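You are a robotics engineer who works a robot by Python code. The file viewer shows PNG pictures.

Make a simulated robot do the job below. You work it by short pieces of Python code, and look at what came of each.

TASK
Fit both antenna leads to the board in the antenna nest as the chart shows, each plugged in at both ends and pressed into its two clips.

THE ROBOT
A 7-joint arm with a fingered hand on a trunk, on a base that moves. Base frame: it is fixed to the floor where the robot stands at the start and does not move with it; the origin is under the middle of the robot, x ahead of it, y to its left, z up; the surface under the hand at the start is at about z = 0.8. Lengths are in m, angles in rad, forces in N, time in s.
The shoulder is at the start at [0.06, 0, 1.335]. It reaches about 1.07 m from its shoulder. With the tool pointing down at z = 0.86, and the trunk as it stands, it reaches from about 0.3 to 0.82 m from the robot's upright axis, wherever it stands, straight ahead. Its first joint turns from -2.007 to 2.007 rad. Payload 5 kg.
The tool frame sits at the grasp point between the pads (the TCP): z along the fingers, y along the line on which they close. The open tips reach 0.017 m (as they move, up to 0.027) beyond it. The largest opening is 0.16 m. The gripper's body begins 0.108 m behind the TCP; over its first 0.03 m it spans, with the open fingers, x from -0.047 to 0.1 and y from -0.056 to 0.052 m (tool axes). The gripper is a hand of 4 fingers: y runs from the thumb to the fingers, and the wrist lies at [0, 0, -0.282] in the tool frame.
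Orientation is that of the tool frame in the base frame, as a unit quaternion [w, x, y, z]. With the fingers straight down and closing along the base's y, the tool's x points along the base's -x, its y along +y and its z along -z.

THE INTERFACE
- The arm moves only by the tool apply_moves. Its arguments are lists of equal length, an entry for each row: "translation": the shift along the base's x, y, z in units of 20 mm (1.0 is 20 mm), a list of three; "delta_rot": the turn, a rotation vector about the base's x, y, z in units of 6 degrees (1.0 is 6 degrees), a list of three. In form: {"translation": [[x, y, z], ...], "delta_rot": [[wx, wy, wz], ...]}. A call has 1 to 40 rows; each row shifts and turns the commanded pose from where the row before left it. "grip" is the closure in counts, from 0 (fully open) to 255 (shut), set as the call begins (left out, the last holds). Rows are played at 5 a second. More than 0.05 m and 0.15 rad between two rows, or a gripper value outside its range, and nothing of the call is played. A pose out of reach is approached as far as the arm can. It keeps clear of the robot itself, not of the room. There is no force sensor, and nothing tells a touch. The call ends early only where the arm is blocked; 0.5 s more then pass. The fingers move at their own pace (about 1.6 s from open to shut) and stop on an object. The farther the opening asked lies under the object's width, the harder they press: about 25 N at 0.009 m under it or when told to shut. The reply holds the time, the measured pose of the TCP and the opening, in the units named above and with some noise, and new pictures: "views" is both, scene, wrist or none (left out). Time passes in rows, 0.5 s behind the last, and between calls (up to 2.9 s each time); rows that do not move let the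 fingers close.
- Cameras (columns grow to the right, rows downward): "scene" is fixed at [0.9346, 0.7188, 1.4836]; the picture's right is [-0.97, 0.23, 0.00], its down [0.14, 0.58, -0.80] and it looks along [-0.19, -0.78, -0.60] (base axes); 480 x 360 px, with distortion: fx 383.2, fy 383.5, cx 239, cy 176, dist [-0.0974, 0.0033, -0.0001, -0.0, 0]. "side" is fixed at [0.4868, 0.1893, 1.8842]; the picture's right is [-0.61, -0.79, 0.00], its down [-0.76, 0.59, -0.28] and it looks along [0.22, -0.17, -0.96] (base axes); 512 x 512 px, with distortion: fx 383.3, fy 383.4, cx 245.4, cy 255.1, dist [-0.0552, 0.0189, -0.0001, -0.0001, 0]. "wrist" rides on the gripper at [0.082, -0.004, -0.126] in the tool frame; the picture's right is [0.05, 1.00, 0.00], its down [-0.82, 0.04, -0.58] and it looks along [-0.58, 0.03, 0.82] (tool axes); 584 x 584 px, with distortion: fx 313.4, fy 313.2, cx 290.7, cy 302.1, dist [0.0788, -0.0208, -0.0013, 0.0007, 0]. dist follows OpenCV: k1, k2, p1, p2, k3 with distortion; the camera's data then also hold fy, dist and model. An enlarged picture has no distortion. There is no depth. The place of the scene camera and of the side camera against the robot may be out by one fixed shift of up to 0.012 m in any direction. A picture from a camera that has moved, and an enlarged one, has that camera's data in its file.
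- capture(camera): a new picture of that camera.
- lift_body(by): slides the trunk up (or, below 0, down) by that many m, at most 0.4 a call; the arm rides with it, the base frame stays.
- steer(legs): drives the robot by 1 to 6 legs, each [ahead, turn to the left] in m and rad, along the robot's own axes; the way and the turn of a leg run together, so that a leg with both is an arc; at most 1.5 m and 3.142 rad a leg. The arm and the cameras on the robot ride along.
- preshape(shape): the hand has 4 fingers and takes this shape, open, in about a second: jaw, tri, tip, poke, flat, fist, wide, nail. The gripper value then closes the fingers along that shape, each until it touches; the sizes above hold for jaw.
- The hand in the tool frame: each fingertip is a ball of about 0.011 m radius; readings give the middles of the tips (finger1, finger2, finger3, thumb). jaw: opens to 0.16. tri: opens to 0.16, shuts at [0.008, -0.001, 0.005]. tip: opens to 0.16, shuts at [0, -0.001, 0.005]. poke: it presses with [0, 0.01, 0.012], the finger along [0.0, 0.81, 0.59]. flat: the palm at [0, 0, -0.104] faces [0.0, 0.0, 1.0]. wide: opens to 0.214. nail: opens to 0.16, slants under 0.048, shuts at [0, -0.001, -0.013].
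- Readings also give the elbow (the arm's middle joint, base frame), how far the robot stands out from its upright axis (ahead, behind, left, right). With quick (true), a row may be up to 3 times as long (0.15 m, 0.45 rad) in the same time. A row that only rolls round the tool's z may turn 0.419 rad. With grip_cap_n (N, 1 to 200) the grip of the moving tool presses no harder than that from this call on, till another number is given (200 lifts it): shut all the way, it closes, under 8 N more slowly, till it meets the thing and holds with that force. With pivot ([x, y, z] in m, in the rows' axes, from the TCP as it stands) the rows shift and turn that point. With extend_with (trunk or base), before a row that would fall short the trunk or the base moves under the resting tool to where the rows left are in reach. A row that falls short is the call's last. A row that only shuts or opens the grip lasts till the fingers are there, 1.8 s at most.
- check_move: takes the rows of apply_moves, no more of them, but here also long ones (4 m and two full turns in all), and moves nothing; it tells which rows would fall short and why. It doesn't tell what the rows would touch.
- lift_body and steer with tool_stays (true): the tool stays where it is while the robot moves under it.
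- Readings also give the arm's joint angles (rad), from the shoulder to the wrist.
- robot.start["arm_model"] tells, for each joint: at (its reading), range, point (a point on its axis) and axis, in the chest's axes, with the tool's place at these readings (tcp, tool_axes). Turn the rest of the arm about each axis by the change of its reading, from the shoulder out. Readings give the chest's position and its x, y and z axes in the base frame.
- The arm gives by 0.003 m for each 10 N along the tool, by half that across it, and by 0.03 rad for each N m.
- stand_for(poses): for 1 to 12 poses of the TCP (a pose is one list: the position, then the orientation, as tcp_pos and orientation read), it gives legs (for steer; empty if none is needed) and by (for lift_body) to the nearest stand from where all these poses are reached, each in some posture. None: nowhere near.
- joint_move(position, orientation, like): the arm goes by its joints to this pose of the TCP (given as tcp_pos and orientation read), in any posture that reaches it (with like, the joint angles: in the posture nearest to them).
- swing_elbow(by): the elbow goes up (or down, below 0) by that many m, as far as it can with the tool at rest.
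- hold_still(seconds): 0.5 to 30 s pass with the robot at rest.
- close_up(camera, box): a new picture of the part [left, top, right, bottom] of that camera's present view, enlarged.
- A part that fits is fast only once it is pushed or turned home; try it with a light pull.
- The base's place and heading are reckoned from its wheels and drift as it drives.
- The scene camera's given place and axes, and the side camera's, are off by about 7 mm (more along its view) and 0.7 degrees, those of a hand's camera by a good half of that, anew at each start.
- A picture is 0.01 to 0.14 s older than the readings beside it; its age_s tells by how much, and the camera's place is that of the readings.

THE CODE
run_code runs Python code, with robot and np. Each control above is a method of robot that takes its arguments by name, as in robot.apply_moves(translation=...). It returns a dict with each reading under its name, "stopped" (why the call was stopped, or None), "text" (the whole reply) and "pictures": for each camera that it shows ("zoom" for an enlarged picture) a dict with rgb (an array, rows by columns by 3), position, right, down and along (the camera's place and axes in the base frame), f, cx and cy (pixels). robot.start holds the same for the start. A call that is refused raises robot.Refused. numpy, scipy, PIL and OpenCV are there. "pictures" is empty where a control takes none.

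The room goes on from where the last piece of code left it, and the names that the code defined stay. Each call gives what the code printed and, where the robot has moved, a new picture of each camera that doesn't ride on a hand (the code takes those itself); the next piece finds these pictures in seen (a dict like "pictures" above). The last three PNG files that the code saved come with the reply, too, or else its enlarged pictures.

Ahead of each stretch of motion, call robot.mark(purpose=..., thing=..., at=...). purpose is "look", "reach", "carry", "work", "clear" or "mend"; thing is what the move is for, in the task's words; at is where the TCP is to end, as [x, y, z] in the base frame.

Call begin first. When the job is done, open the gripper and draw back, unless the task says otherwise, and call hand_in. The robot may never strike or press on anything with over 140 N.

Request:
begin()

```text
The code runs in /workdir/runs/start0.
time: 0.0
tcp_pos: [0.4033, -0.3233, 1.0913]
orientation: [0.001, 0.0, 1.0, 0.0]
opening: 0.1598
shape: jaw
fingertips: [[0.0303, 0.0902, 0.0074], [0.0004, 0.0904, 0.007], [-0.0298, 0.0897, 0.0069], [0.0005, -0.0918, 0.0043]]
joint angles: [0.826, 0.457, 0.079, 2.049, -0.248, 0.74, -2.473]
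elbow: [0.2011, -0.1479, 1.6641]
trunk travel left (down, up): [-0.944, 0.046]
robot x, y, heading: [-0.0013, 0.0045, -0.003]
stands out: [0.469, 0.302, 0.345, 0.432]
chest position: [-0.0006, -0.0009, 1.3356]
chest axes: [[1.0, 0.0, 0.0], [0.0, 1.0, 0.0], [0.0, 0.0, 1.0]]
at 0 s; pictures: scene, side
```

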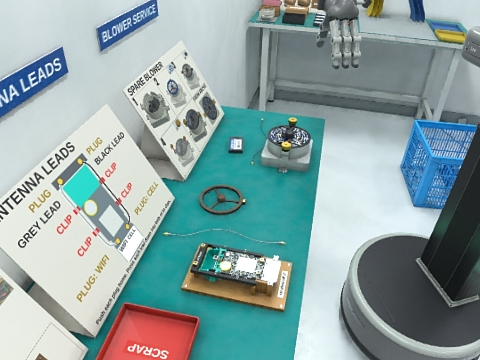

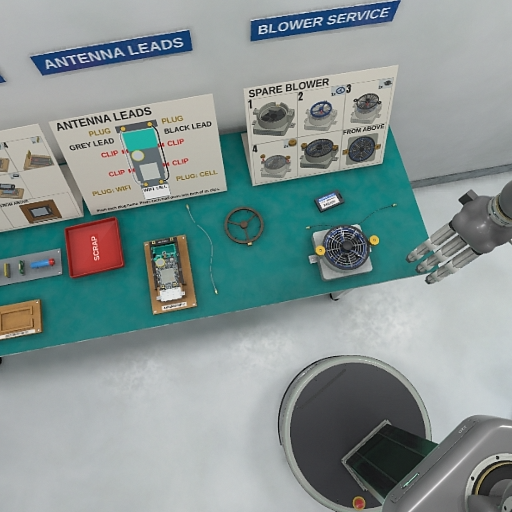

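```python
from PIL import Image
import cv2
def sv(p,name):
    Image.fromarray(p['rgb']).save(name)
print(robot.start.keys())
for k,v in robot.start.items():
    if k not in('pictures','text'): print(k,v)
for k,v in robot.start['pictures'].items():
    print(k,{a:b for a,b in v.items() if a!='rgb'})
r=robot.close_up(camera='side',box=[50,90,230,220]); sv(r['pictures']['zoom'],'a.png'); print(r['text'])
r=robot.close_up(camera='side',box=[130,220,230,320]); sv(r['pictures']['zoom'],'b.png')
r=robot.close_up(camera='side',box=[290,180,410,300]); sv(r['pictures']['zoom'],'c.png')
print({a:b for a,b in r['pictures']['zoom'].items() if a!='rgb'}, r['pictures']['zoom']['rgb'].shape)
```

```text
dict_keys(['stopped', 'text', 'time', 'tcp_pos', 'orientation', 'opening', 'shape', 'fingertips', 'joint angles', 'elbow', 'trunk travel left (down, up)', 'robot x, y, heading', 'stands out', 'chest position', 'chest axes', 'pictures', 'arm_model'])
stopped None
time 0.0
tcp_pos [0.4033, -0.3233, 1.0913]
orientation [0.001, 0.0, 1.0, 0.0]
opening 0.1598
shape jaw
fingertips [[0.0303, 0.0902, 0.0074], [0.0004, 0.0904, 0.007], [-0.0298, 0.0897, 0.0069], [0.0005, -0.0918, 0.0043]]
joint angles [0.826, 0.457, 0.079, 2.049, -0.248, 0.74, -2.473]
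elbow [0.2011, -0.1479, 1.6641]
trunk travel left (down, up) [-0.944, 0.046]
robot x, y, heading [-0.0013, 0.0045, -0.003]
stands out [0.469, 0.302, 0.345, 0.432]
chest position [-0.0006, -0.0009, 1.3356]
chest axes [[1.0, 0.0, 0.0], [0.0, 1.0, 0.0], [0.0, 0.0, 1.0]]
arm_model {'at': [0.82502, 0.45675, 0.07819, 2.04884, -0.24766, 0.74089, -2.47261], 'range': [[-1.95477, 1.95477], [-0.31416, 2.70526], [-2.56563, 2.56563], [0.03491, 2.56563], [-2.86234, 2.86234], [-2.86234, 2.86234], [-3.00197, 3.00197]], 'point': [[0.06, 0.0001, -0.0999], [0.0599, 0.0001, 0.0001], [0.0947, -0.0375, 0.1042], [0.202, -0.1491, 0.3299], [0.2815, -0.2203, 0.2524], [0.4024, -0.3239, 0.0377], [0.4025, -0.3238, -0.0323]], 'axis': [[0.0, 0.0, -1.0], [0.7346, 0.6785, 0.0], [0.2992, -0.3239, 0.8976], [0.6848, 0.7279, 0.0344], [0.4524, -0.3876, -0.8032], [0.6799, 0.5373, -0.4991], [0.0012, 0.0006, -1.0]], 'slides': [False, False, False, False, False, False, False], 'tcp': [0.4027, -0.3237, -0.244], 'tool_axes': [[-1.0, 0.0001, -0.0012], [0.0001, 1.0, 0.0006], [0.0012, 0.0006, -1.0]]}
scene {'position': array([0.9346, 0.7188, 1.4836]), 'right': array([-0.9727,  0.2321,  0.    ]), 'down': array([ 0.139 ,  0.5823, -0.801 ]), 'along': array([-0.1859, -0.7791, -0.5987]), 'f': 383.2, 'cx': 239.0, 'cy': 176.0, 'fy': 383.5, 'dist': array([-0.0974,  0.0033, -0.0001, -0.    ,  0.    ]), 'model': 'radial', 'age_s': 0.105}
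wrist {'position': array([ 0.3203, -0.3276,  1.216 ]), 'right': array([-5.250e-02,  9.987e-01,  2.000e-04]), 'down': array([0.8144, 0.0426, 0.5788]), 'along': array([ 0.578 ,  0.0305, -0.8155]), 'f': 313.4, 'cx': 290.7, 'cy': 302.1, 'fy': 313.2, 'dist': array([ 0.0788, -0.0208, -0.0013,  0.0007,  0.    ]), 'model': 'radial', 'age_s': 0.095}
side {'position': array([0.4868, 0.1893, 1.8842]), 'right': array([-0.6118, -0.791 ,  0.    ]), 'down': array([-0.7598,  0.5876, -0.2782]), 'along': array([ 0.2201, -0.1702, -0.9605]), 'f': 383.3, 'cx': 245.4, 'cy': 255.1, 'fy': 383.4, 'dist': array([-0.0552,  0.0189, -0.0001, -0.0001,  0.    ]), 'model': 'radial', 'age_s': 0.119}
2.78 times; it has an f, cx and cy of its own
{'position': array([0.4868, 0.1893, 1.8842]), 'right': array([-0.6118, -0.791 ,  0.    ]), 'down': array([-0.7598,  0.5876, -0.2782]), 'along': array([ 0.2201, -0.1702, -0.9605]), 'f': 1609.9, 'cx': -187.8, 'cy': 320.1, 'age_s': 0.119} (512, 512, 3)
at 0 s; pictures: a.png, b.png, c.png
```

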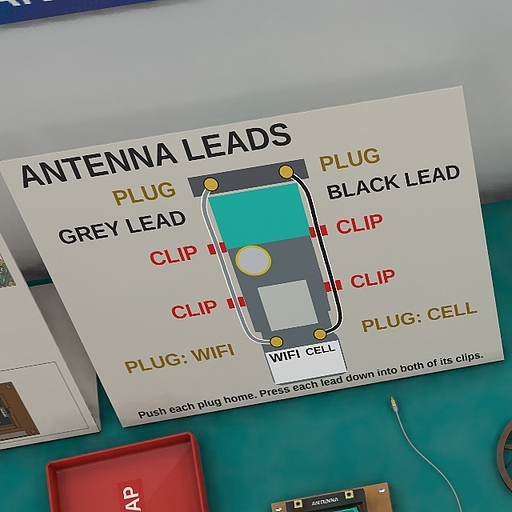

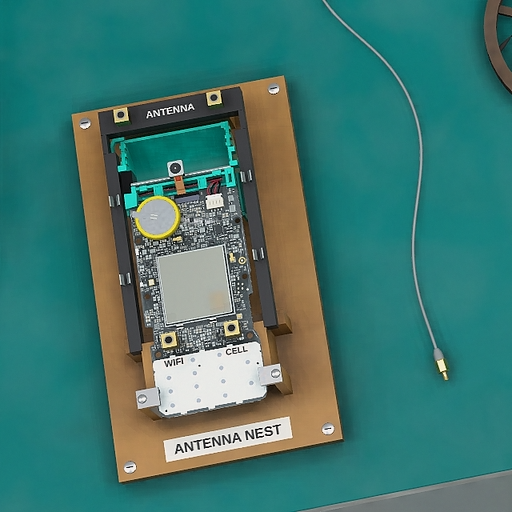

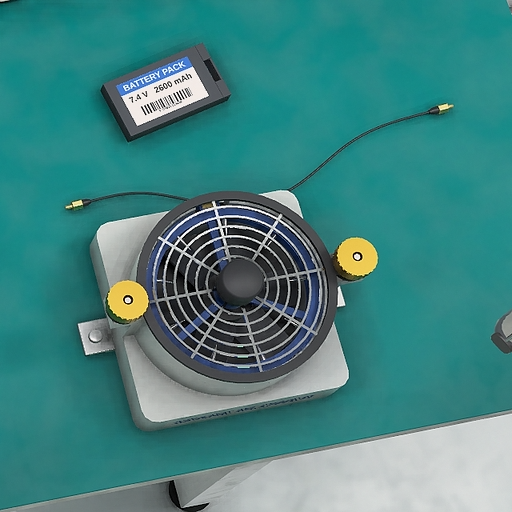

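```python
Z={}
def zoom(cam,box,name):
    r=robot.close_up(camera=cam,box=box); p=r['pictures']['zoom']; sv(p,name); Z[name]=p
    print(name,r['text'],p['f'],p['cx'],p['cy'],p['rgb'].shape)
    return p
zoom('side',[138,232,200,294],'a.png')
zoom('scene',[180,225,300,315],'b.png')
zoom('scene',[220,100,330,180],'c.png')
```

```text
a.png 8.20 times; it has an f, cx and cy of its own 3141.6 884.5 190.9 (512, 512, 3)
b.png 3.89 times; it has an f, cx and cy of its own 1491.8 235.9 -191.1 (358, 480, 3)
c.png 4.33 times; it has an f, cx and cy of its own 1658.2 82.3 336.3 (358, 480, 3)
at 0 s; pictures: a.png, b.png, c.png
```

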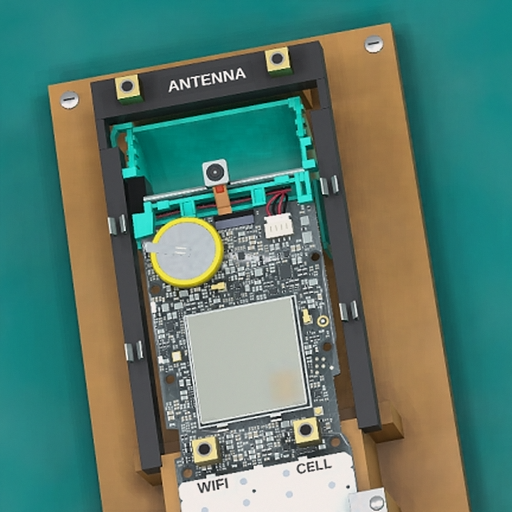

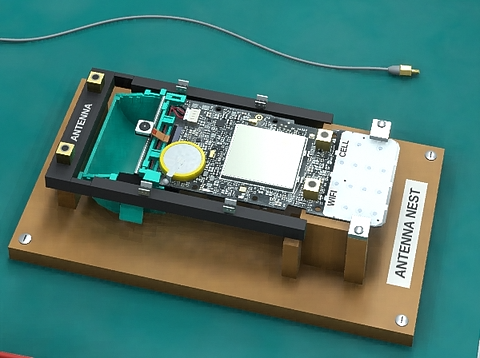

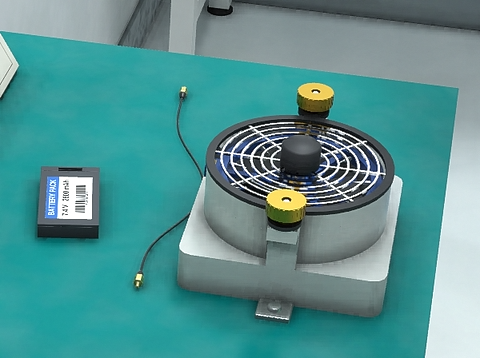

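```python
zoom('side',[200,272,232,304],'a.png')
zoom('scene',[266,230,298,254],'b.png')
zoom('scene',[190,240,250,285],'c.png')
```

```text
a.png 14.75 times; it has an f, cx and cy of its own 5654.8 689.8 -229.9 (512, 512, 3)
b.png 14.32 times; it has an f, cx and cy of its own 5487.6 -379.0 -770.0 (358, 480, 3)
c.png 7.82 times; it has an f, cx and cy of its own 2995.2 390.1 -501.1 (358, 480, 3)
at 0 s; pictures: a.png, b.png, c.png
```

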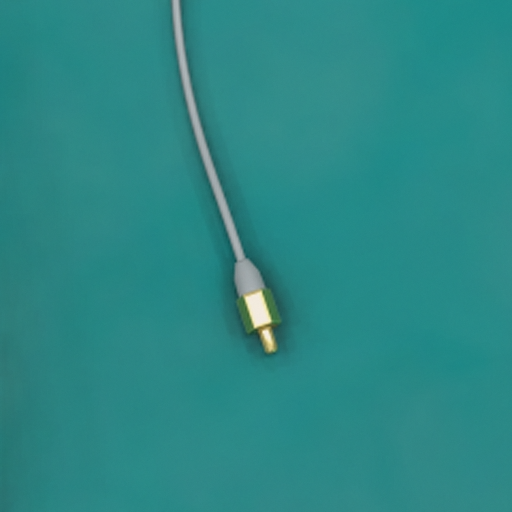

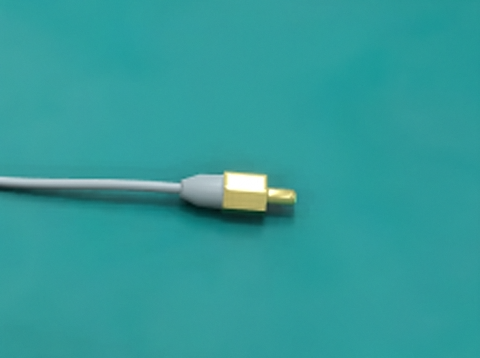

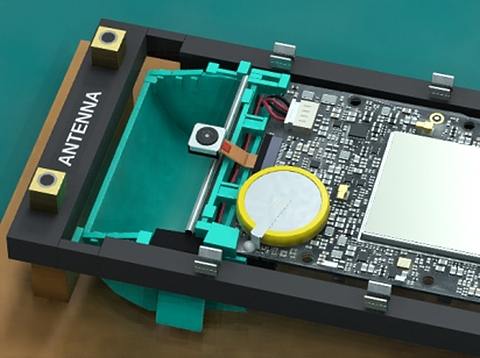

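```python
zoom('scene',[235,245,295,290],'d.png')
zoom('scene',[150,220,198,256],'e.png')
zoom('side',[172,190,204,222],'f.png')
```

```text
d.png 7.79 times; it has an f, cx and cy of its own 2983.6 35.3 -538.7 (358, 480, 3)
e.png 9.78 times; it has an f, cx and cy of its own 3747.7 880.2 -431.1 (358, 480, 3)
f.png 14.75 times; it has an f, cx and cy of its own 5654.8 1105.2 982.3 (512, 512, 3)
at 0 s; pictures: d.png, e.png, f.png
```

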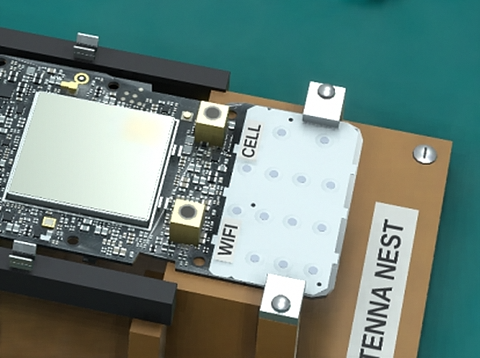

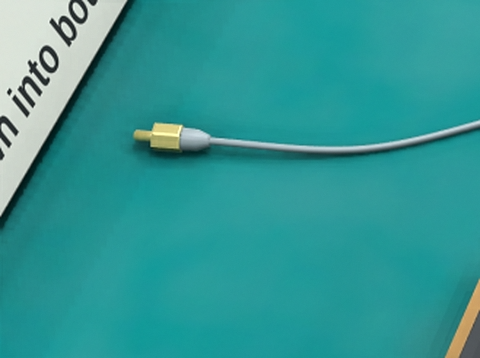

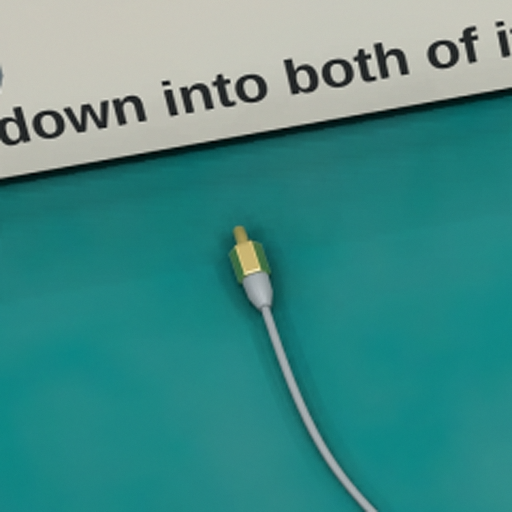

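```python
def ray(p,u,v):
    if 'dist' in p and p.get('dist') is not None:
        K=np.array([[p['f'],0,p['cx']],[0,p.get('fy',p['f']),p['cy']],[0,0,1]])
        x,y=cv2.undistortPoints(np.array([[[u,v]]],float),K,np.array(p['dist'],float))[0,0]
    else:
        x,y=(u-p['cx'])/p['f'],(v-p['cy'])/p['f']
    d=np.array(p['right'])*x+np.array(p['down'])*y+np.array(p['along'])
    return np.array(p['position'],float),d/np.linalg.norm(d)
def tri(*rays):
    A=np.zeros((3,3));b=np.zeros(3)
    for o,d in rays:
        M=np.eye(3)-np.outer(d,d);A+=M;b+=M@o
    X=np.linalg.solve(A,b)
    return X,[float(np.linalg.norm(np.cross(X-o,d))) for o,d in rays]
def proj(p,X):
    X=np.array(X,float)-p['position']
    c=np.array([X@p['right'],X@p['down'],X@p['along']])
    if p.get('dist') is not None:
        K=np.array([[p['f'],0,p['cx']],[0,p.get('fy',p['f']),p['cy']],[0,0,1]])
        return cv2.projectPoints(c[None],np.zeros(3),np.zeros(3),K,np.array(p['dist'],float))[0][0,0]
    return np.array([p['cx']+p['f']*c[0]/c[2],p['cy']+p['f']*c[1]/c[2]])
def onz(r,z):
    o,d=r; return o+d*(z-o[2])/d[2]
np.set_printoptions(precision=4,suppress=True,linewidth=150)
S0=robot.start['pictures']
def fake(cam,f,cx,cy):
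    p={k:S0[cam][k] for k in('position','right','down','along')};p.update(f=f,cx=cx,cy=cy);return p
sa=fake('side',3141.6,884.5,190.9)
scc=fake('scene',2995.2,390.1,-501.1); scd=fake('scene',2983.6,35.3,-538.7)
pairs={'antL':((sa,127,85),(scc,46,179)),'antR':((sa,277,58),(scc,108,37)),
'wifi':((sa,204,449),(scd,188,211)),'cell':((sa,305,430),(scd,212,111)),
'clipL1':((sa,116,224),(scc,208,257)),'clipL2':((sa,134,351),(scc,378,290)),
'clipR1':((sa,329,185),(scc,283,51)),'clipR2':((sa,348,310),(scc,441,82)),
'cam':((sa,215,172),(scc,206,135)),
'g_near_tip':((fake('side',5654.8,689.8,-229.9),271,351),(fake('scene',5487.6,-379.0,-770.0),296,197)),
'g_near_boot':((fake('side',5654.8,689.8,-229.9),242,259),(fake('scene',5487.6,-379.0,-770.0),182,188)),
'g_far_tip':((fake('side',5654.8,1105.2,982.3),239,227),(fake('scene',3747.7,880.2,-431.1),134,135)),
'g_far_boot':((fake('side',5654.8,1105.2,982.3),265,307),(fake('scene',3747.7,880.2,-431.1),210,140)),
'b_1':((fake('side',1609.9,-187.8,320.1),66,207),(fake('scene',1658.2,82.3,336.3),136,289)),
'b_2':((fake('side',1609.9,-187.8,320.1),453,106),(fake('scene',1658.2,82.3,336.3),184,86)),
}
for k,(a,b) in pairs.items():
    print(k,*tri(ray(*a),ray(*b)))
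zoom('side',[395,190,505,300],'a.png')
zoom('scene',[305,0,385,75],'b.png')
r=robot.capture(camera='wrist'); sv(r['pictures']['wrist'],'c.png')
```

```text
antL [0.9028 0.1909 0.8735] [0.0018975076870589456, 0.0018975076870591428]
antR [0.8794 0.1454 0.8739] [0.002113844782239397, 0.0021138447822393026]
wifi [0.7832 0.2417 0.8715] [0.00285198261903457, 0.0028519826190346507]
cell [0.768  0.2118 0.8722] [0.002745637530596777, 0.0027456375305969626]
clipL1 [0.8661 0.2215 0.8684] [0.002257046764666366, 0.002257046764666397]
clipL2 [0.8261 0.2413 0.868 ] [0.002413008347066516, 0.002413008347066607]
clipR1 [0.8332 0.1572 0.8693] [0.0023936313431305017, 0.0023936313431305095]
clipR2 [0.7937 0.1773 0.8684] [0.0027493250615805063, 0.0027493250615806156]
cam [0.8595 0.1848 0.8724] [0.0021109475890427228, 0.002110947589042675]
g_near_tip [0.6854 0.1361 0.821 ] [0.003350529207485402, 0.0033505292074854864]
g_near_boot [0.7029 0.1299 0.8211] [0.003407019365792082, 0.0034070193657919426]
g_far_tip [0.9619 0.0436 0.8254] [0.0011315066594792013, 0.0011315066594792286]
g_far_boot [0.9441 0.0496 0.8256] [0.0013052985381124037, 0.0013052985381125492]
b_1 [ 0.6833 -0.1876  0.8236] [0.003424877159677902, 0.0034248771596780475]
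b_2 [ 0.5724 -0.4511  0.8302] [0.0035537746706638612, 0.003553774670663726]
a.png 4.45 times; it has an f, cx and cy of its own 1707.1 -672.1 301.9 (512, 512, 3)
b.png 4.45 times; it has an f, cx and cy of its own 1703.4 -245.2 811.3 (358, 480, 3)
at 0 s; pictures: a.png, b.png, c.png
```

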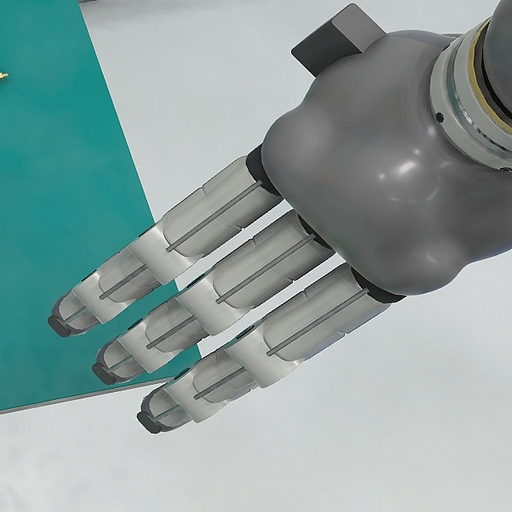

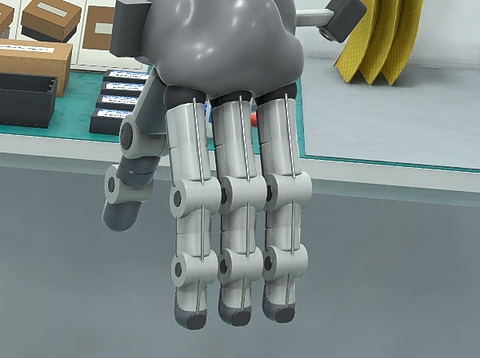

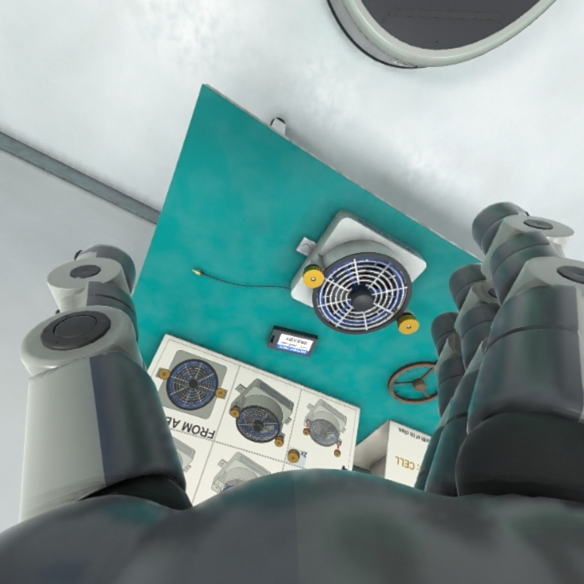

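```python
zoom('side',[0,60,260,380],'a.png')
zoom('scene',[0,30,340,360],'b.png')
zoom('side',[220,40,512,340],'c.png')
```

```text
a.png 1.56 times; it has an f, cx and cy of its own 596.6 432.1 312.7 (512, 512, 3)
b.png 1.02 times; it has an f, cx and cy of its own 390.2 272.9 157.4 (358, 480, 3)
c.png 1.65 times; it has an f, cx and cy of its own 633.9 52.7 367.8 (512, 512, 3)
at 0 s; pictures: a.png, b.png, c.png
```

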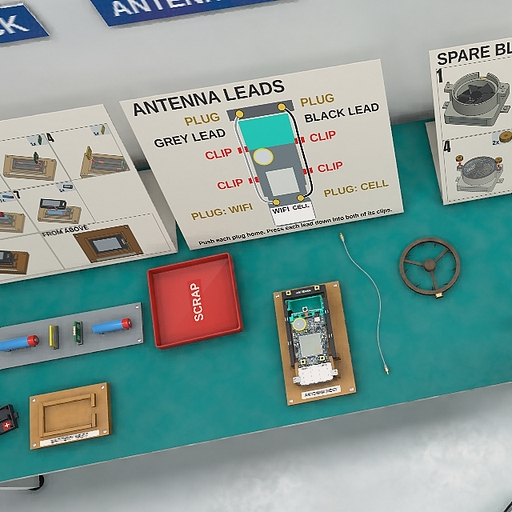

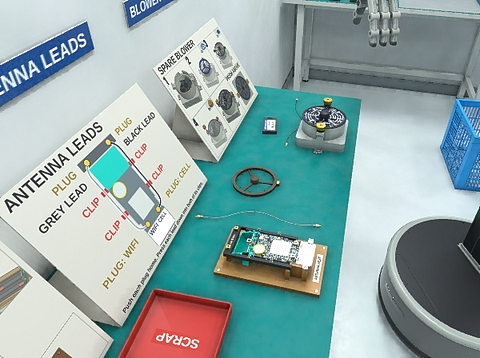

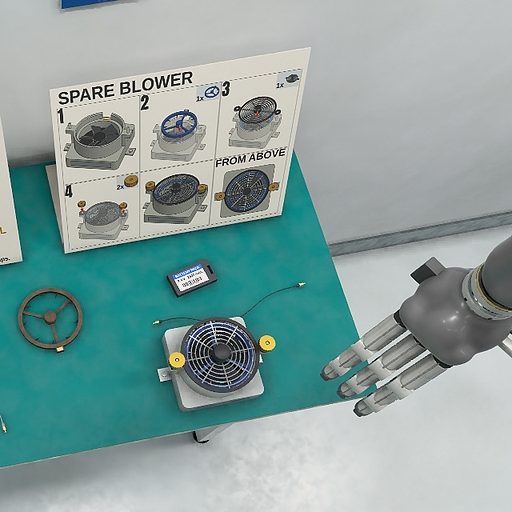

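```python
A,B,C=Z['a.png'],Z['b.png'],Z['c.png']
O=np.array([0.7756,0.2268,0.]); ang=np.arctan2(-0.453,0.891)
U=np.array([np.cos(ang),np.sin(ang),0]);V=np.array([-np.sin(ang),np.cos(ang),0]);W=np.array([0,0,1.])
def uv(X): X=np.array(X)-O; return np.array([X@U,X@V,X[2]])
def xyz(u,v,z): return O+u*U+v*V+z*W
def t2(n,a,b):
    X,e=tri(ray(*a),ray(*b)); print(n,X,uv(X),round(e[0],4))
t2('chart TR',(A,380,60),(B,136,84))
t2('chart BR',(A,403,212),(B,208,181))
t2('chart BL',(A,191,249),(B,121,326))
t2('blowchart TR',(C,311,47),(B,215,17))
t2('blowchart BR',(C,281,215),(B,258,94))
t2('blowchart BL',(C,65,253),(B,218,162))
t2('tray',(A,231,252),(B,231,303))
t2('tray2',(A,147,269),(B,128,357))
t2('nest NR',(A,356,392),(B,327,246))
t2('nest NL',(A,288,404),(B,319,294))
t2('nest FL',(A,274,291),(B,214,272))
t2('wheel',(A,429,266),(B,254,179))
zt=0.82
for n,a in [('edge1',(A,0,478)),('edge2',(A,511,382)),('edge3',(C,0,467)),('edge4',(C,300,408)),('edgeR',(C,330,255)),('edgeB',(B,361,99)),('edgeB2',(B,329,357))]:
    X=onz(ray(*a),zt);print(n,X,uv(X))
for k,(a,b) in pairs.items():
    print(k,uv(tri(ray(*a),ray(*b))[0]))
sc_=fake('side',1609.9,-187.8,320.1); sn_=fake('scene',1658.2,82.3,336.3)
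t2('knobL',(sc_,128,299),(sn_,285,201)); t2('knobR',(sc_,357,256),(sn_,315,91)); t2('hub',(sc_,238,279),(sn_,300,143))
t2('base FL',(sc_,95,232),(sn_,180,251))
t2('b1 boot',(sc_,90,201),(sn_,142,269)); t2('b2 boot',(sc_,428,112),(sn_,181,101))
t2('batt',(sc_,128,139),(sn_,99,226))
print('robot',uv([0,0,0]))
```

```text
chart TR [ 1.0497 -0.1418  1.0866] [ 0.4113 -0.2043  1.0866] 0.0006
chart BR [ 0.921  -0.0761  0.8284] [ 0.2669 -0.2041  0.8284] 0.0029
chart BL [1.1109 0.288  0.8249] [0.2712 0.2065 0.8249] 0.0001
blowchart TR [ 0.8233 -0.5658  1.0968] [ 0.4018 -0.6849  1.0968] 0.0046
blowchart BR [ 0.6989 -0.5105  0.8331] [ 0.2658 -0.692   0.8331] 0.0034
blowchart BL [ 0.8853 -0.1477  0.8303] [ 0.2675 -0.2842  0.8303] 0.002
tray [0.9638 0.2689 0.8837] [0.1487 0.1228 0.8837] 0.0695
tray2 [1.0912 0.3693 0.8709] [0.2167 0.27   0.8709] 0.0075
nest NR [0.6935 0.2002 0.8273] [-0.0611 -0.061   0.8273] 0.0027
nest NL [0.749  0.3079 0.8278] [-0.0604  0.0602  0.8278] 0.0033
nest FL [0.9388 0.2109 0.8282] [0.1527 0.0598 0.8282] 0.0035
wheel [ 0.8026 -0.0477  0.8339] [ 0.1485 -0.2324  0.8339] 0.0006
edge1 [0.9511 0.7693 0.82  ] [-0.0894  0.5631  0.82  ]
edge2 [ 0.5414 -0.0321  0.82  ] [-0.0914 -0.3369  0.82  ]
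edge3 [0.648  0.1761 0.82  ] [-0.0908 -0.1031  0.82  ]
edge4 [ 0.4142 -0.2911  0.82  ] [-0.0875 -0.6254  0.82  ]
edgeR [ 0.5892 -0.5359  0.82  ] [ 0.1795 -0.7643  0.82  ]
edgeB [ 0.3438 -0.4091  0.82  ] [-0.0967 -0.7626  0.82  ]
edgeB2 [0.767  0.4241 0.82  ] [-0.097  0.172  0.82 ]
antL [0.1297 0.0257 0.8735]
antR [ 0.1294 -0.0255  0.8739]
wifi [-0.      0.0167  0.8715]
cell [ 0.     -0.0168  0.8722]
clipL1 [0.0831 0.0362 0.8684]
clipL2 [0.0385 0.0358 0.868 ]
clipR1 [ 0.0828 -0.0359  0.8693]
clipR2 [ 0.0386 -0.0359  0.8684]
cam [0.0938 0.0006 0.8724]
g_near_tip [-0.0393 -0.1217  0.821 ]
g_near_boot [-0.0209 -0.1193  0.8211]
g_far_tip [ 0.2491 -0.0789  0.8254]
g_far_boot [ 0.2305 -0.0815  0.8256]
b_1 [ 0.1055 -0.4112  0.8236]
b_2 [ 0.1261 -0.6964  0.8302]
knobL [ 0.5956 -0.1483  0.9068] [ 0.0095 -0.416   0.9068] 0.0043
knobR [ 0.5274 -0.2813  0.9094] [ 0.0091 -0.5654  0.9094] 0.0046
hub [ 0.5629 -0.2112  0.9103] [ 0.0089 -0.4869  0.9103] 0.0039
base FL [ 0.6531 -0.1816  0.8538] [ 0.0759 -0.4195  0.8538] 0.002
b1 boot [ 0.6753 -0.2015  0.8299] [ 0.1048 -0.4272  0.8299] 0.0034
b2 boot [ 0.5797 -0.4363  0.8254] [ 0.1259 -0.6799  0.8254] 0.0043
batt [ 0.6935 -0.2502  0.8372] [ 0.143  -0.4624  0.8372] 0.0026
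robot [-0.5886 -0.5537  0.    ]
at 0 s; pictures: none, as the robot has not moved
```

```python
robot.mark(purpose='reach',thing='grey lead plug',at=[0.70,0.13,0.90])
r=robot.preshape(shape='nail'); print(r['text'])
r=robot.apply_moves(translation=[[0,0,0]],delta_rot=[[0,0,0]],grip=226,views='wrist'); print(r['text'])
sv(r['pictures']['wrist'],'c.png')
zoom('side',[405,200,505,300],'a.png')
zoom('scene',[305,0,385,75],'b.png')
```

```text
time: 0.9
tcp_pos: [0.4033, -0.3234, 1.0913]
orientation: [0.001, 0.0, 1.0, 0.0]
opening: 0.1598
shape: nail
fingertips: [[0.0299, 0.1221, -0.0117], [0.0004, 0.0904, 0.007], [-0.0304, 0.1223, -0.0116], [0.0004, -0.0928, 0.0041]]
joint angles: [0.826, 0.457, 0.079, 2.049, -0.248, 0.742, -2.473]
elbow: [0.2011, -0.1479, 1.6641]
trunk travel left (down, up): [-0.944, 0.046]
robot x, y, heading: [-0.0013, 0.0045, -0.003]
stands out: [0.469, 0.302, 0.345, 0.432]
chest position: [-0.0006, -0.0009, 1.3356]
chest axes: [[1.0, 0.0, 0.0], [0.0, 1.0, 0.0001], [0.0, -0.0001, 1.0]]
time: 4.2
tcp_pos: [0.4033, -0.3234, 1.0913]
orientation: [0.001, 0.0, 1.0, 0.0]
opening: 0.0186
shape: nail
fingertips: [[0.0301, 0.1205, -0.0117], [-0.0002, 0.0183, -0.0132], [-0.0299, 0.1213, -0.0119], [0.0001, -0.0233, -0.0137]]
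joint angles: [0.826, 0.457, 0.079, 2.049, -0.248, 0.74, -2.473]
elbow: [0.2011, -0.1479, 1.6641]
joints allow a turn about the tool's z of: [6.283, -1.047]
trunk travel left (down, up): [-0.944, 0.046]
robot x, y, heading: [-0.0013, 0.0045, -0.003]
stands out: [0.469, 0.302, 0.345, 0.413]
chest position: [-0.0006, -0.0009, 1.3356]
chest axes: [[1.0, 0.0, 0.0], [0.0, 1.0, 0.0001], [0.0, -0.0001, 1.0]]
a.png 4.89 times; it has an f, cx and cy of its own 1875.5 -788.5 281.3 (512, 512, 3)
b.png 4.45 times; it has an f, cx and cy of its own 1703.4 -245.2 811.3 (358, 480, 3)
at 4 s; pictures: scene, side, c.png, a.png, b.png
```

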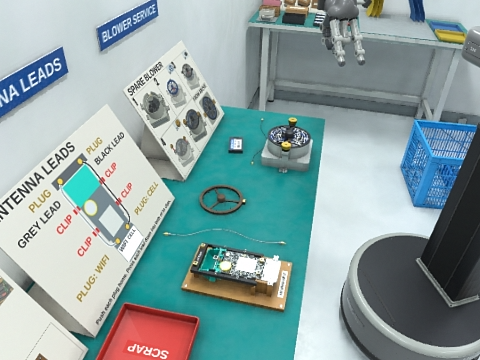

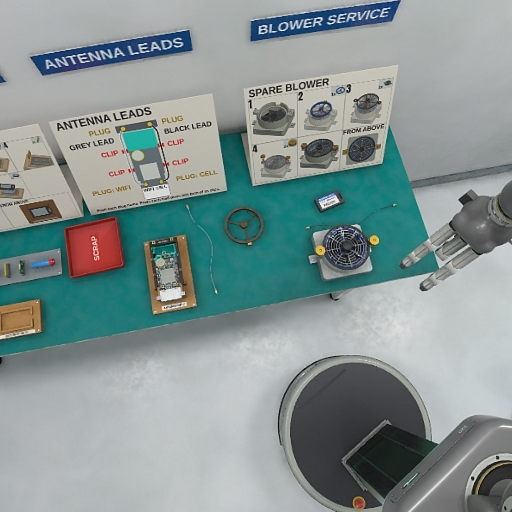

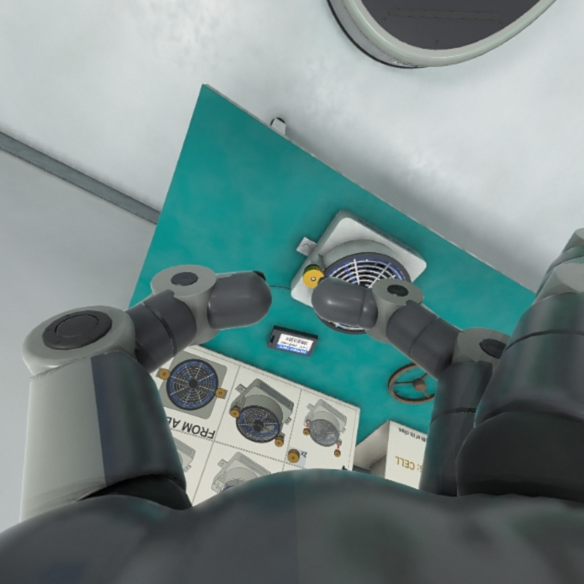

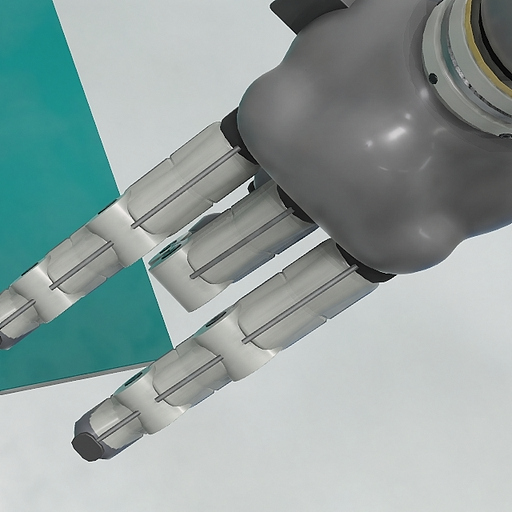

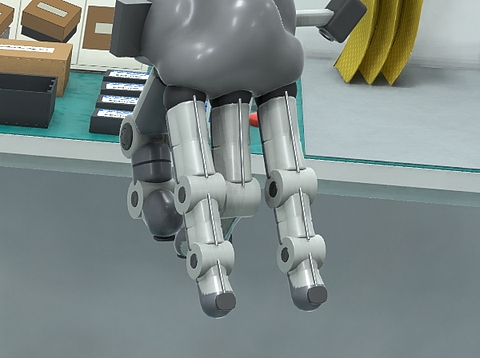

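```python
zoom('wrist',[190,220,400,380],'a.png')
zoom('wrist',[235,250,345,340],'b.png')
zoom('scene',[318,25,372,68],'c.png')
print({k:v for k,v in Z['a.png'].items() if k!='rgb'})
```

```text
a.png 2.81 times; it has an f, cx and cy of its own 879.3 280.3 297.4 (584, 584, 3)
b.png 5.32 times; it has an f, cx and cy of its own 1668.3 295.9 329.4 (584, 584, 3)
c.png 7.79 times; it has an f, cx and cy of its own 2983.6 -604.3 1208.7 (358, 480, 3)
{'position': array([ 0.3203, -0.3277,  1.216 ]), 'right': array([-0.0524,  0.9987,  0.0002]), 'down': array([0.8144, 0.0426, 0.5788]), 'along': array([ 0.578 ,  0.0305, -0.8155]), 'f': 879.3, 'cx': 280.3, 'cy': 297.4, 'age_s': 0.111}
at 4 s; pictures: a.png, b.png, c.png
```

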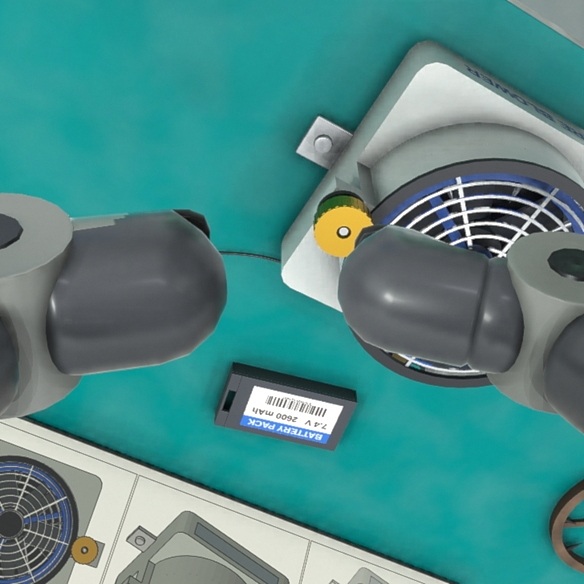

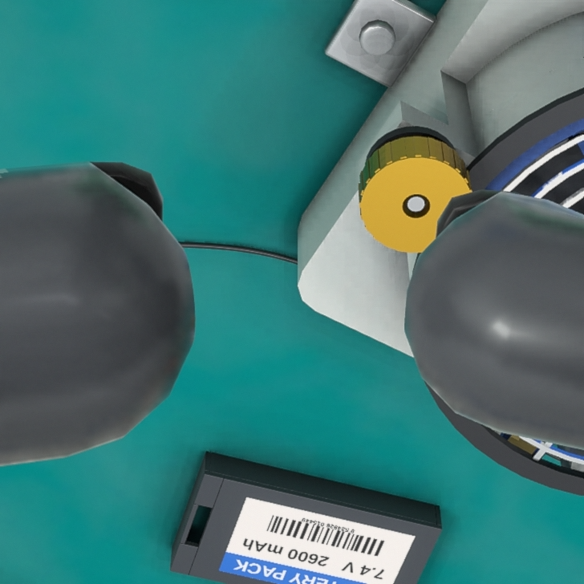

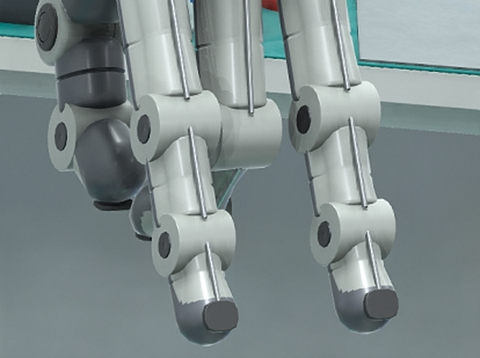

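```python
import time
from scipy.spatial.transform import Rotation as Rot
def q2R(q): return Rot.from_quat([q[1],q[2],q[3],q[0]]).as_matrix()
def R2q(R): q=Rot.from_matrix(R).as_quat(); return [float(q[3]),float(q[0]),float(q[1]),float(q[2])]
last=r
Pt=np.array(r['tcp_pos']);Rt=q2R(r['orientation'])
pw=Z['b.png']
def totool(ry): return Rt.T@(ry[0]-Pt),Rt.T@ry[1]
for n,(a,b) in dict(t1=(92,162),t2=(125,162),t3=(152,175),t4=(163,203),t5=(163,218),tb=(195,310),fb=(405,320),f1=(437,235),f2=(440,212),f3=(453,196),f4=(480,191)).items():
    o,d=totool(ray(pw,a,b))
    print(n,[ (o+d*(x-o[0])/d[0])*1000 for x in (0,0.003,0.006)])
for t in r['fingertips']: print(proj(pw,Pt+Rt@np.array(t)))
zoom('side',[394,250,418,274],'a.png')
zoom('side',[414,272,438,296],'b.png')
zoom('scene',[324,42,352,68],'c.png')
```

```text
t1 [array([  0.    , -20.1312,  19.6113]), array([  3.    , -19.5573,  14.3735]), array([  6.    , -18.9834,   9.1356])]
t2 [array([  0.    , -16.894 ,  19.9098]), array([  3.    , -16.4374,  14.6612]), array([  6.    , -15.9808,   9.4126])]
t3 [array([  0.    , -14.056 ,  17.5951]), array([  3.    , -13.7023,  12.4304]), array([  6.    , -13.3486,   7.2657])]
t4 [array([  0.    , -12.6406,  12.3854]), array([  3.    , -12.3382,   7.4096]), array([  6.    , -12.0358,   2.4337])]
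t5 [array([  0.    , -12.4641,   9.6561]), array([  3.    , -12.1681,   4.7792]), array([  6.    , -11.8721,  -0.0977])]
tb [array([ 0.    , -8.7126, -5.3411]), array([ 3.    , -8.5526, -9.6743]), array([  6.    ,  -8.3926, -14.0075])]
fb [array([ 0.    ,  9.615 , -5.4913]), array([ 3.    ,  9.1105, -9.8191]), array([  6.    ,   8.6061, -14.1468])]
f1 [array([ 0.    , 13.4146,  8.7982]), array([ 3.    , 12.7724,  3.9524]), array([ 6.    , 12.1301, -0.8934])]
f2 [array([ 0.    , 13.9994, 13.0238]), array([ 3.    , 13.336 ,  8.0248]), array([ 6.    , 12.6725,  3.0258])]
f3 [array([ 0.    , 15.5022, 16.17  ]), array([ 3.    , 14.7843, 11.057 ]), array([ 6.    , 14.0664,  5.9439])]
f4 [array([ 0.    , 18.2703, 17.3771]), array([ 3.    , 17.452 , 12.2203]), array([ 6.    , 16.6338,  7.0635])]
[1901.9163  104.5339]
[513.1387 379.1219]
[1534.0679  661.1978]
[ 13.4151 358.8723]
a.png 14.75 times; it has an f, cx and cy of its own 5654.8 -2136.4 152.9 (512, 512, 3)
b.png 14.75 times; it has an f, cx and cy of its own 5654.8 -2441.7 -176.1 (512, 512, 3)
c.png 13.06 times; it has an f, cx and cy of its own 5005.0 -1075.8 1786.1 (358, 480, 3)
at 4 s; pictures: a.png, b.png, c.png
```

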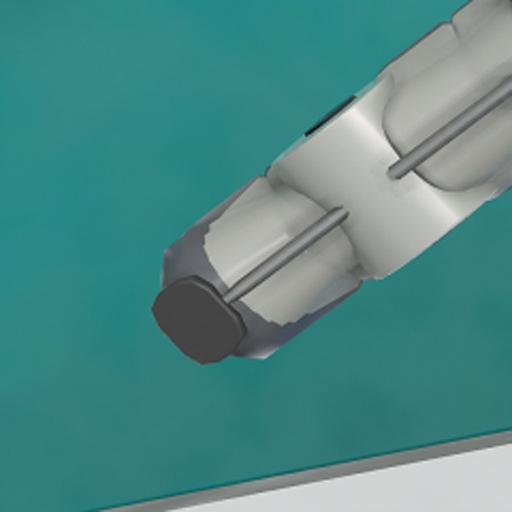

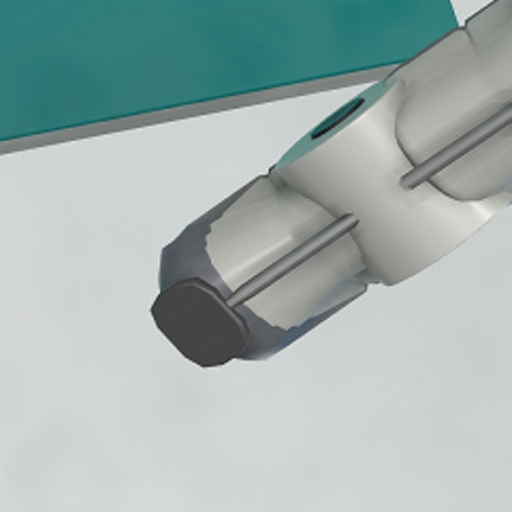

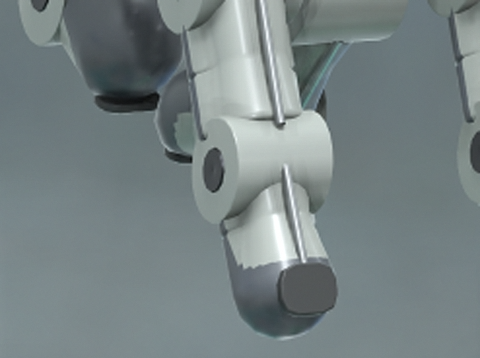

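```python
print('leg',uv(onz(ray(S0['side'],335,298),0.0)))
for p in [(280,420),(340,356),(430,430),(300,378)]:
    print([uv(onz(ray(S0['side'],*p),z)) for z in (0.1,0.3)])
AM=robot.start['arm_model']
J0=np.array(AM['at']);JR=np.array(AM['range']);JP=np.array(AM['point']);JA=np.array(AM['axis']);JA/=np.linalg.norm(JA,axis=1)[:,None]
T0=np.array(AM['tcp']);R0=np.array(AM['tool_axes']).T
def fk(q,full=False):
    R=np.eye(3);t=np.zeros(3);pts=[];axs=[]
    for i in range(7):
        pts.append(R@JP[i]+t);axs.append(R@JA[i])
        Ri=Rot.from_rotvec(JA[i]*(q[i]-J0[i])).as_matrix()
        t=R@(JP[i]-Ri@JP[i])+t;R=R@Ri
    if full: return R@T0+t,R@R0,np.array(pts),np.array(axs)
    return R@T0+t,R@R0
def ik(P,R,q0,it=200):
    q=np.array(q0,float)
    for k in range(it):
        p,r,pts,axs=fk(q,True)
        e=np.r_[P-p,0.3*Rot.from_matrix(R@r.T).as_rotvec()]
        if np.linalg.norm(e)<1e-5: break
        Jm=np.vstack([np.cross(axs,p-pts).T,0.3*axs.T])
        dq=Jm.T@np.linalg.solve(Jm@Jm.T+1e-4*np.eye(6),e)
        dq*=min(1,0.2/np.abs(dq).max())
        q=np.clip(q+dq,JR[:,0],JR[:,1])
    return q,np.linalg.norm(e)
def R_pick(a,al,roll=0):
    a=np.array(a,float);a[2]=0;a/=np.linalg.norm(a);al=np.radians(al)
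    z=np.sin(al)*a-np.cos(al)*W;x=np.cos(al)*a+np.sin(al)*W;y=np.cross(z,x)
    R=np.c_[x,y,z]
    return Rot.from_rotvec(-a*np.radians(roll)).as_matrix()@R
def R_ins(h,al):
    h=np.array(h,float);h/=np.linalg.norm(h);al=np.radians(al)
    z=np.cos(al)*h-np.sin(al)*W;x=-np.cos(al)*W-np.sin(al)*h
    return np.c_[x,np.cross(z,x),z]
def dirv(deg): return np.cos(np.radians(deg))*U+np.sin(np.radians(deg))*V
print(R_pick(U,35,3)[:,1])
def simpath(seq,chest,q):
    P,R=fk(q)
    for n,P1,R1 in seq:
        P1=P1-chest
        rv=Rot.from_matrix(R1@R.T).as_rotvec()
        for s in np.linspace(0,1,21)[1:]:
            q,e=ik(P+(P1-P)*s,Rot.from_rotvec(rv*s).as_matrix()@R,q)
        P,R=P1,R1
        print(n,q,round(e,4),'elbow',uv(fk(q,True)[2][3]+chest),'rot',np.degrees(np.linalg.norm(rv)).round())
    return q
for dx in (0.21,):
  chest=np.array([dx,0,1.3356])
  seq=[('mid',xyz(0.15,-0.3,1.05),R_pick(dirv(110),10)),('gfar',xyz(0.24,-0.08,0.83),R_pick(dirv(8),35)),
     ('antL',xyz(0.13,0.018,0.88),R_ins(dirv(114),35)),
     ('gnear',xyz(-0.02,-0.11,0.83),R_pick(dirv(222),35)),
     ('wifi',xyz(0,0.009,0.88),R_ins(dirv(90),35)),
     ('clip',xyz(0.06,0.036,0.88),R_pick(dirv(180),0)),
     ('b2',xyz(0.126,-0.69,0.83),R_pick(dirv(270),35)),
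     ('antR',xyz(0.13,-0.034,0.88),R_ins(dirv(114),35)),]
  simpath(seq,chest,J0)
```

```text
leg [-0.0058 -0.6627  0.    ]
[array([-0.4942, -0.2692,  0.1   ]), array([-0.4657, -0.2575,  0.3   ])]
[array([-0.2805, -0.5932,  0.1   ]), array([-0.276 , -0.5451,  0.3   ])]
[array([-0.6637, -0.9039,  0.1   ]), array([-0.6163, -0.821 ,  0.3   ])]
[array([-0.3389, -0.3936,  0.1   ]), array([-0.3279, -0.3679,  0.3   ])]
[-0.4526 -0.8902  0.0523]
mid [ 0.1668  0.6406 -0.1712  1.8873  0.2194  0.8155 -0.7412] 0.0 elbow [-0.0955 -0.3592  1.6226] rot 97.0
gfar [ 0.4002  1.4811  0.7589  1.5784  1.1154 -1.0038  0.7167] 0.0 elbow [ 0.037  -0.3769  1.3418] rot 104.0
antL [ 0.7368  1.9321  1.3084  1.2142  2.6374 -1.0078  0.3048] 0.0 elbow [ 0.0076 -0.4887  1.1893] rot 111.0
gnear [ 0.1116  1.4963  0.6582  1.2505  2.8623 -1.5378  2.4564] 0.0 elbow [ 0.0069 -0.2723  1.3333] rot 110.0
wifi [ 0.9068  1.7513  0.9353  1.9558  0.4618 -0.182   2.383 ] 0.0 elbow [ 0.0065 -0.5615  1.2432] rot 100.0
clip [-0.0797  2.5069  2.5656  1.3914  1.3816 -2.6209  3.002 ] 0.2403 elbow [-0.141  -0.2791  1.0438] rot 102.0
b2 [ 0.9748  1.2452  0.3392  1.7656  1.6827 -1.0301  1.5078] 0.0 elbow [-0.0103 -0.6026  1.4241] rot 95.0
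antR [ 0.8677  1.947   1.3069  1.297   2.597  -1.059   0.3176] 0.0 elbow [-0.005  -0.5338  1.184 ] rot 92.0
at 4 s; pictures: none, as the robot has not moved
```

```python
robot.mark(purpose='reach',thing='grey lead plug',at=[0.613,-0.323,1.09])
r=robot.preshape(shape='tip'); print(r['text'])
r=robot.steer(legs=[[0.21,0]]); print(r['text']); last=r
LOG=[]
def snap(cam,box=None,name=None):
    r=robot.capture(camera=cam) if box is None else robot.close_up(camera=cam,box=[int(round(b)) for b in box])
    p=r['pictures'][cam if box is None else 'zoom']
    p['cam']=cam;p['P']=np.array(last['tcp_pos']);p['R']=q2R(last['orientation']);p['tips']=np.array(last['fingertips'])
    if name: sv(p,name);Z[name]=p
    LOG.append(p);p['id']=len(LOG)-1
    print(name,'id',p['id'],'f',p['f'],'c',p['cx'],p['cy'])
    return p
p=snap('wrist',None,'a.png')
rr=robot.capture(camera='wrist');print(rr.keys(),rr['text'])
```

```text
time: 5.1
tcp_pos: [0.4033, -0.3233, 1.0913]
orientation: [0.001, 0.0, 1.0, 0.0]
opening: 0.1584
shape: tip
fingertips: [[0.03, 0.1246, -0.0149], [-0.0002, 0.088, 0.0072], [-0.03, 0.1248, -0.0148], [-0.0001, -0.0893, 0.0046]]
joint angles: [0.826, 0.457, 0.079, 2.049, -0.248, 0.742, -2.473]
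elbow: [0.2011, -0.1479, 1.6641]
trunk travel left (down, up): [-0.944, 0.046]
robot x, y, heading: [-0.0013, 0.0045, -0.003]
stands out: [0.469, 0.302, 0.345, 0.429]
chest position: [-0.0006, -0.0009, 1.3356]
chest axes: [[1.0, 0.0, 0.0], [0.0, 1.0, 0.0001], [0.0, -0.0001, 1.0]]
time: 7.2
tcp_pos: [0.609, -0.3244, 1.091]
orientation: [0.001, 0.002, 1.0, 0.0]
opening: 0.1599
shape: tip
fingertips: [[0.03, 0.1246, -0.0149], [0.0, 0.0911, 0.0063], [-0.03, 0.1248, -0.0148], [-0.0005, -0.0929, 0.0044]]
joint angles: [0.826, 0.457, 0.079, 2.049, -0.248, 0.742, -2.473]
elbow: [0.4076, -0.1489, 1.6651]
trunk travel left (down, up): [-0.944, 0.046]
robot x, y, heading: [0.2077, 0.0026, -0.002]
stands out: [0.469, 0.302, 0.345, 0.433]
chest position: [0.2083, 0.0015, 1.335]
chest axes: [[1.0, -0.0041, 0.0003], [0.0041, 1.0, 0.0001], [-0.0003, -0.0001, 1.0]]
a.png id 0 f 313.4 c 290.7 302.1
dict_keys(['stopped', 'text', 'taken', 'pictures']) taken
at 7 s; pictures: scene, side, a.png
```

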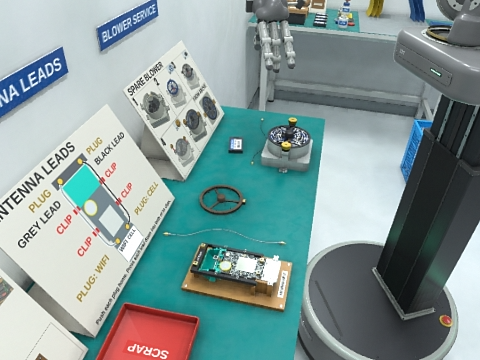

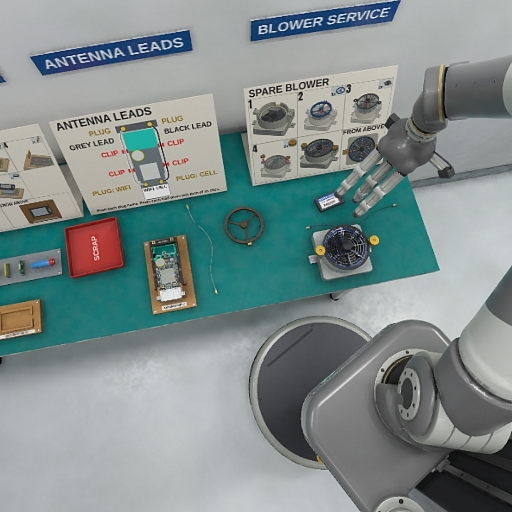

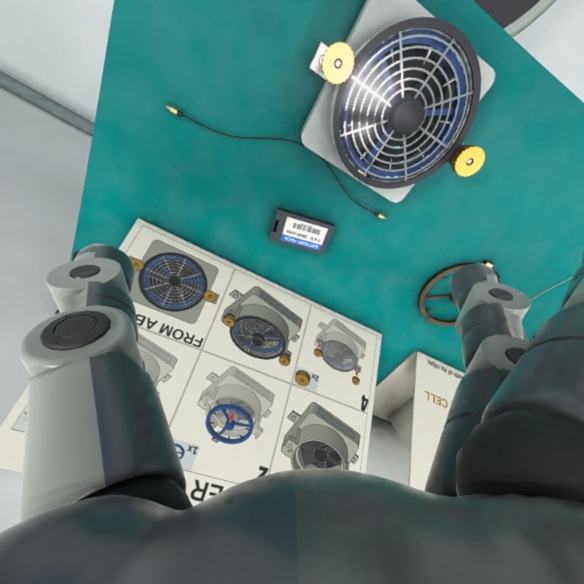

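```python
def zbox(cam,X,half):
    if cam=='wrist':
        p=robot.capture(camera='wrist')['pictures']['wrist']
    else: p=S0[cam]
    c=proj(p,X); h,w=p['rgb'].shape[:2]
    hy=half*h/w
    b=[c[0]-half,c[1]-hy,c[0]+half,c[1]+hy]
    return [max(0,b[0]),max(0,b[1]),min(w,b[2]),min(h,b[3])]
snap('wrist',[140,70,236,166],'a.png')
snap('wrist',[310,30,500,230],'b.png')
snap('side',[345,185,405,245],'c.png')
```

```text
a.png id 1 f 1953.0 c 913.2 1400.3
b.png id 2 f 962.3 c -46.8 797.7
c.png id 3 f 3194.8 c -833.2 593.6
at 7 s; pictures: a.png, b.png, c.png
```

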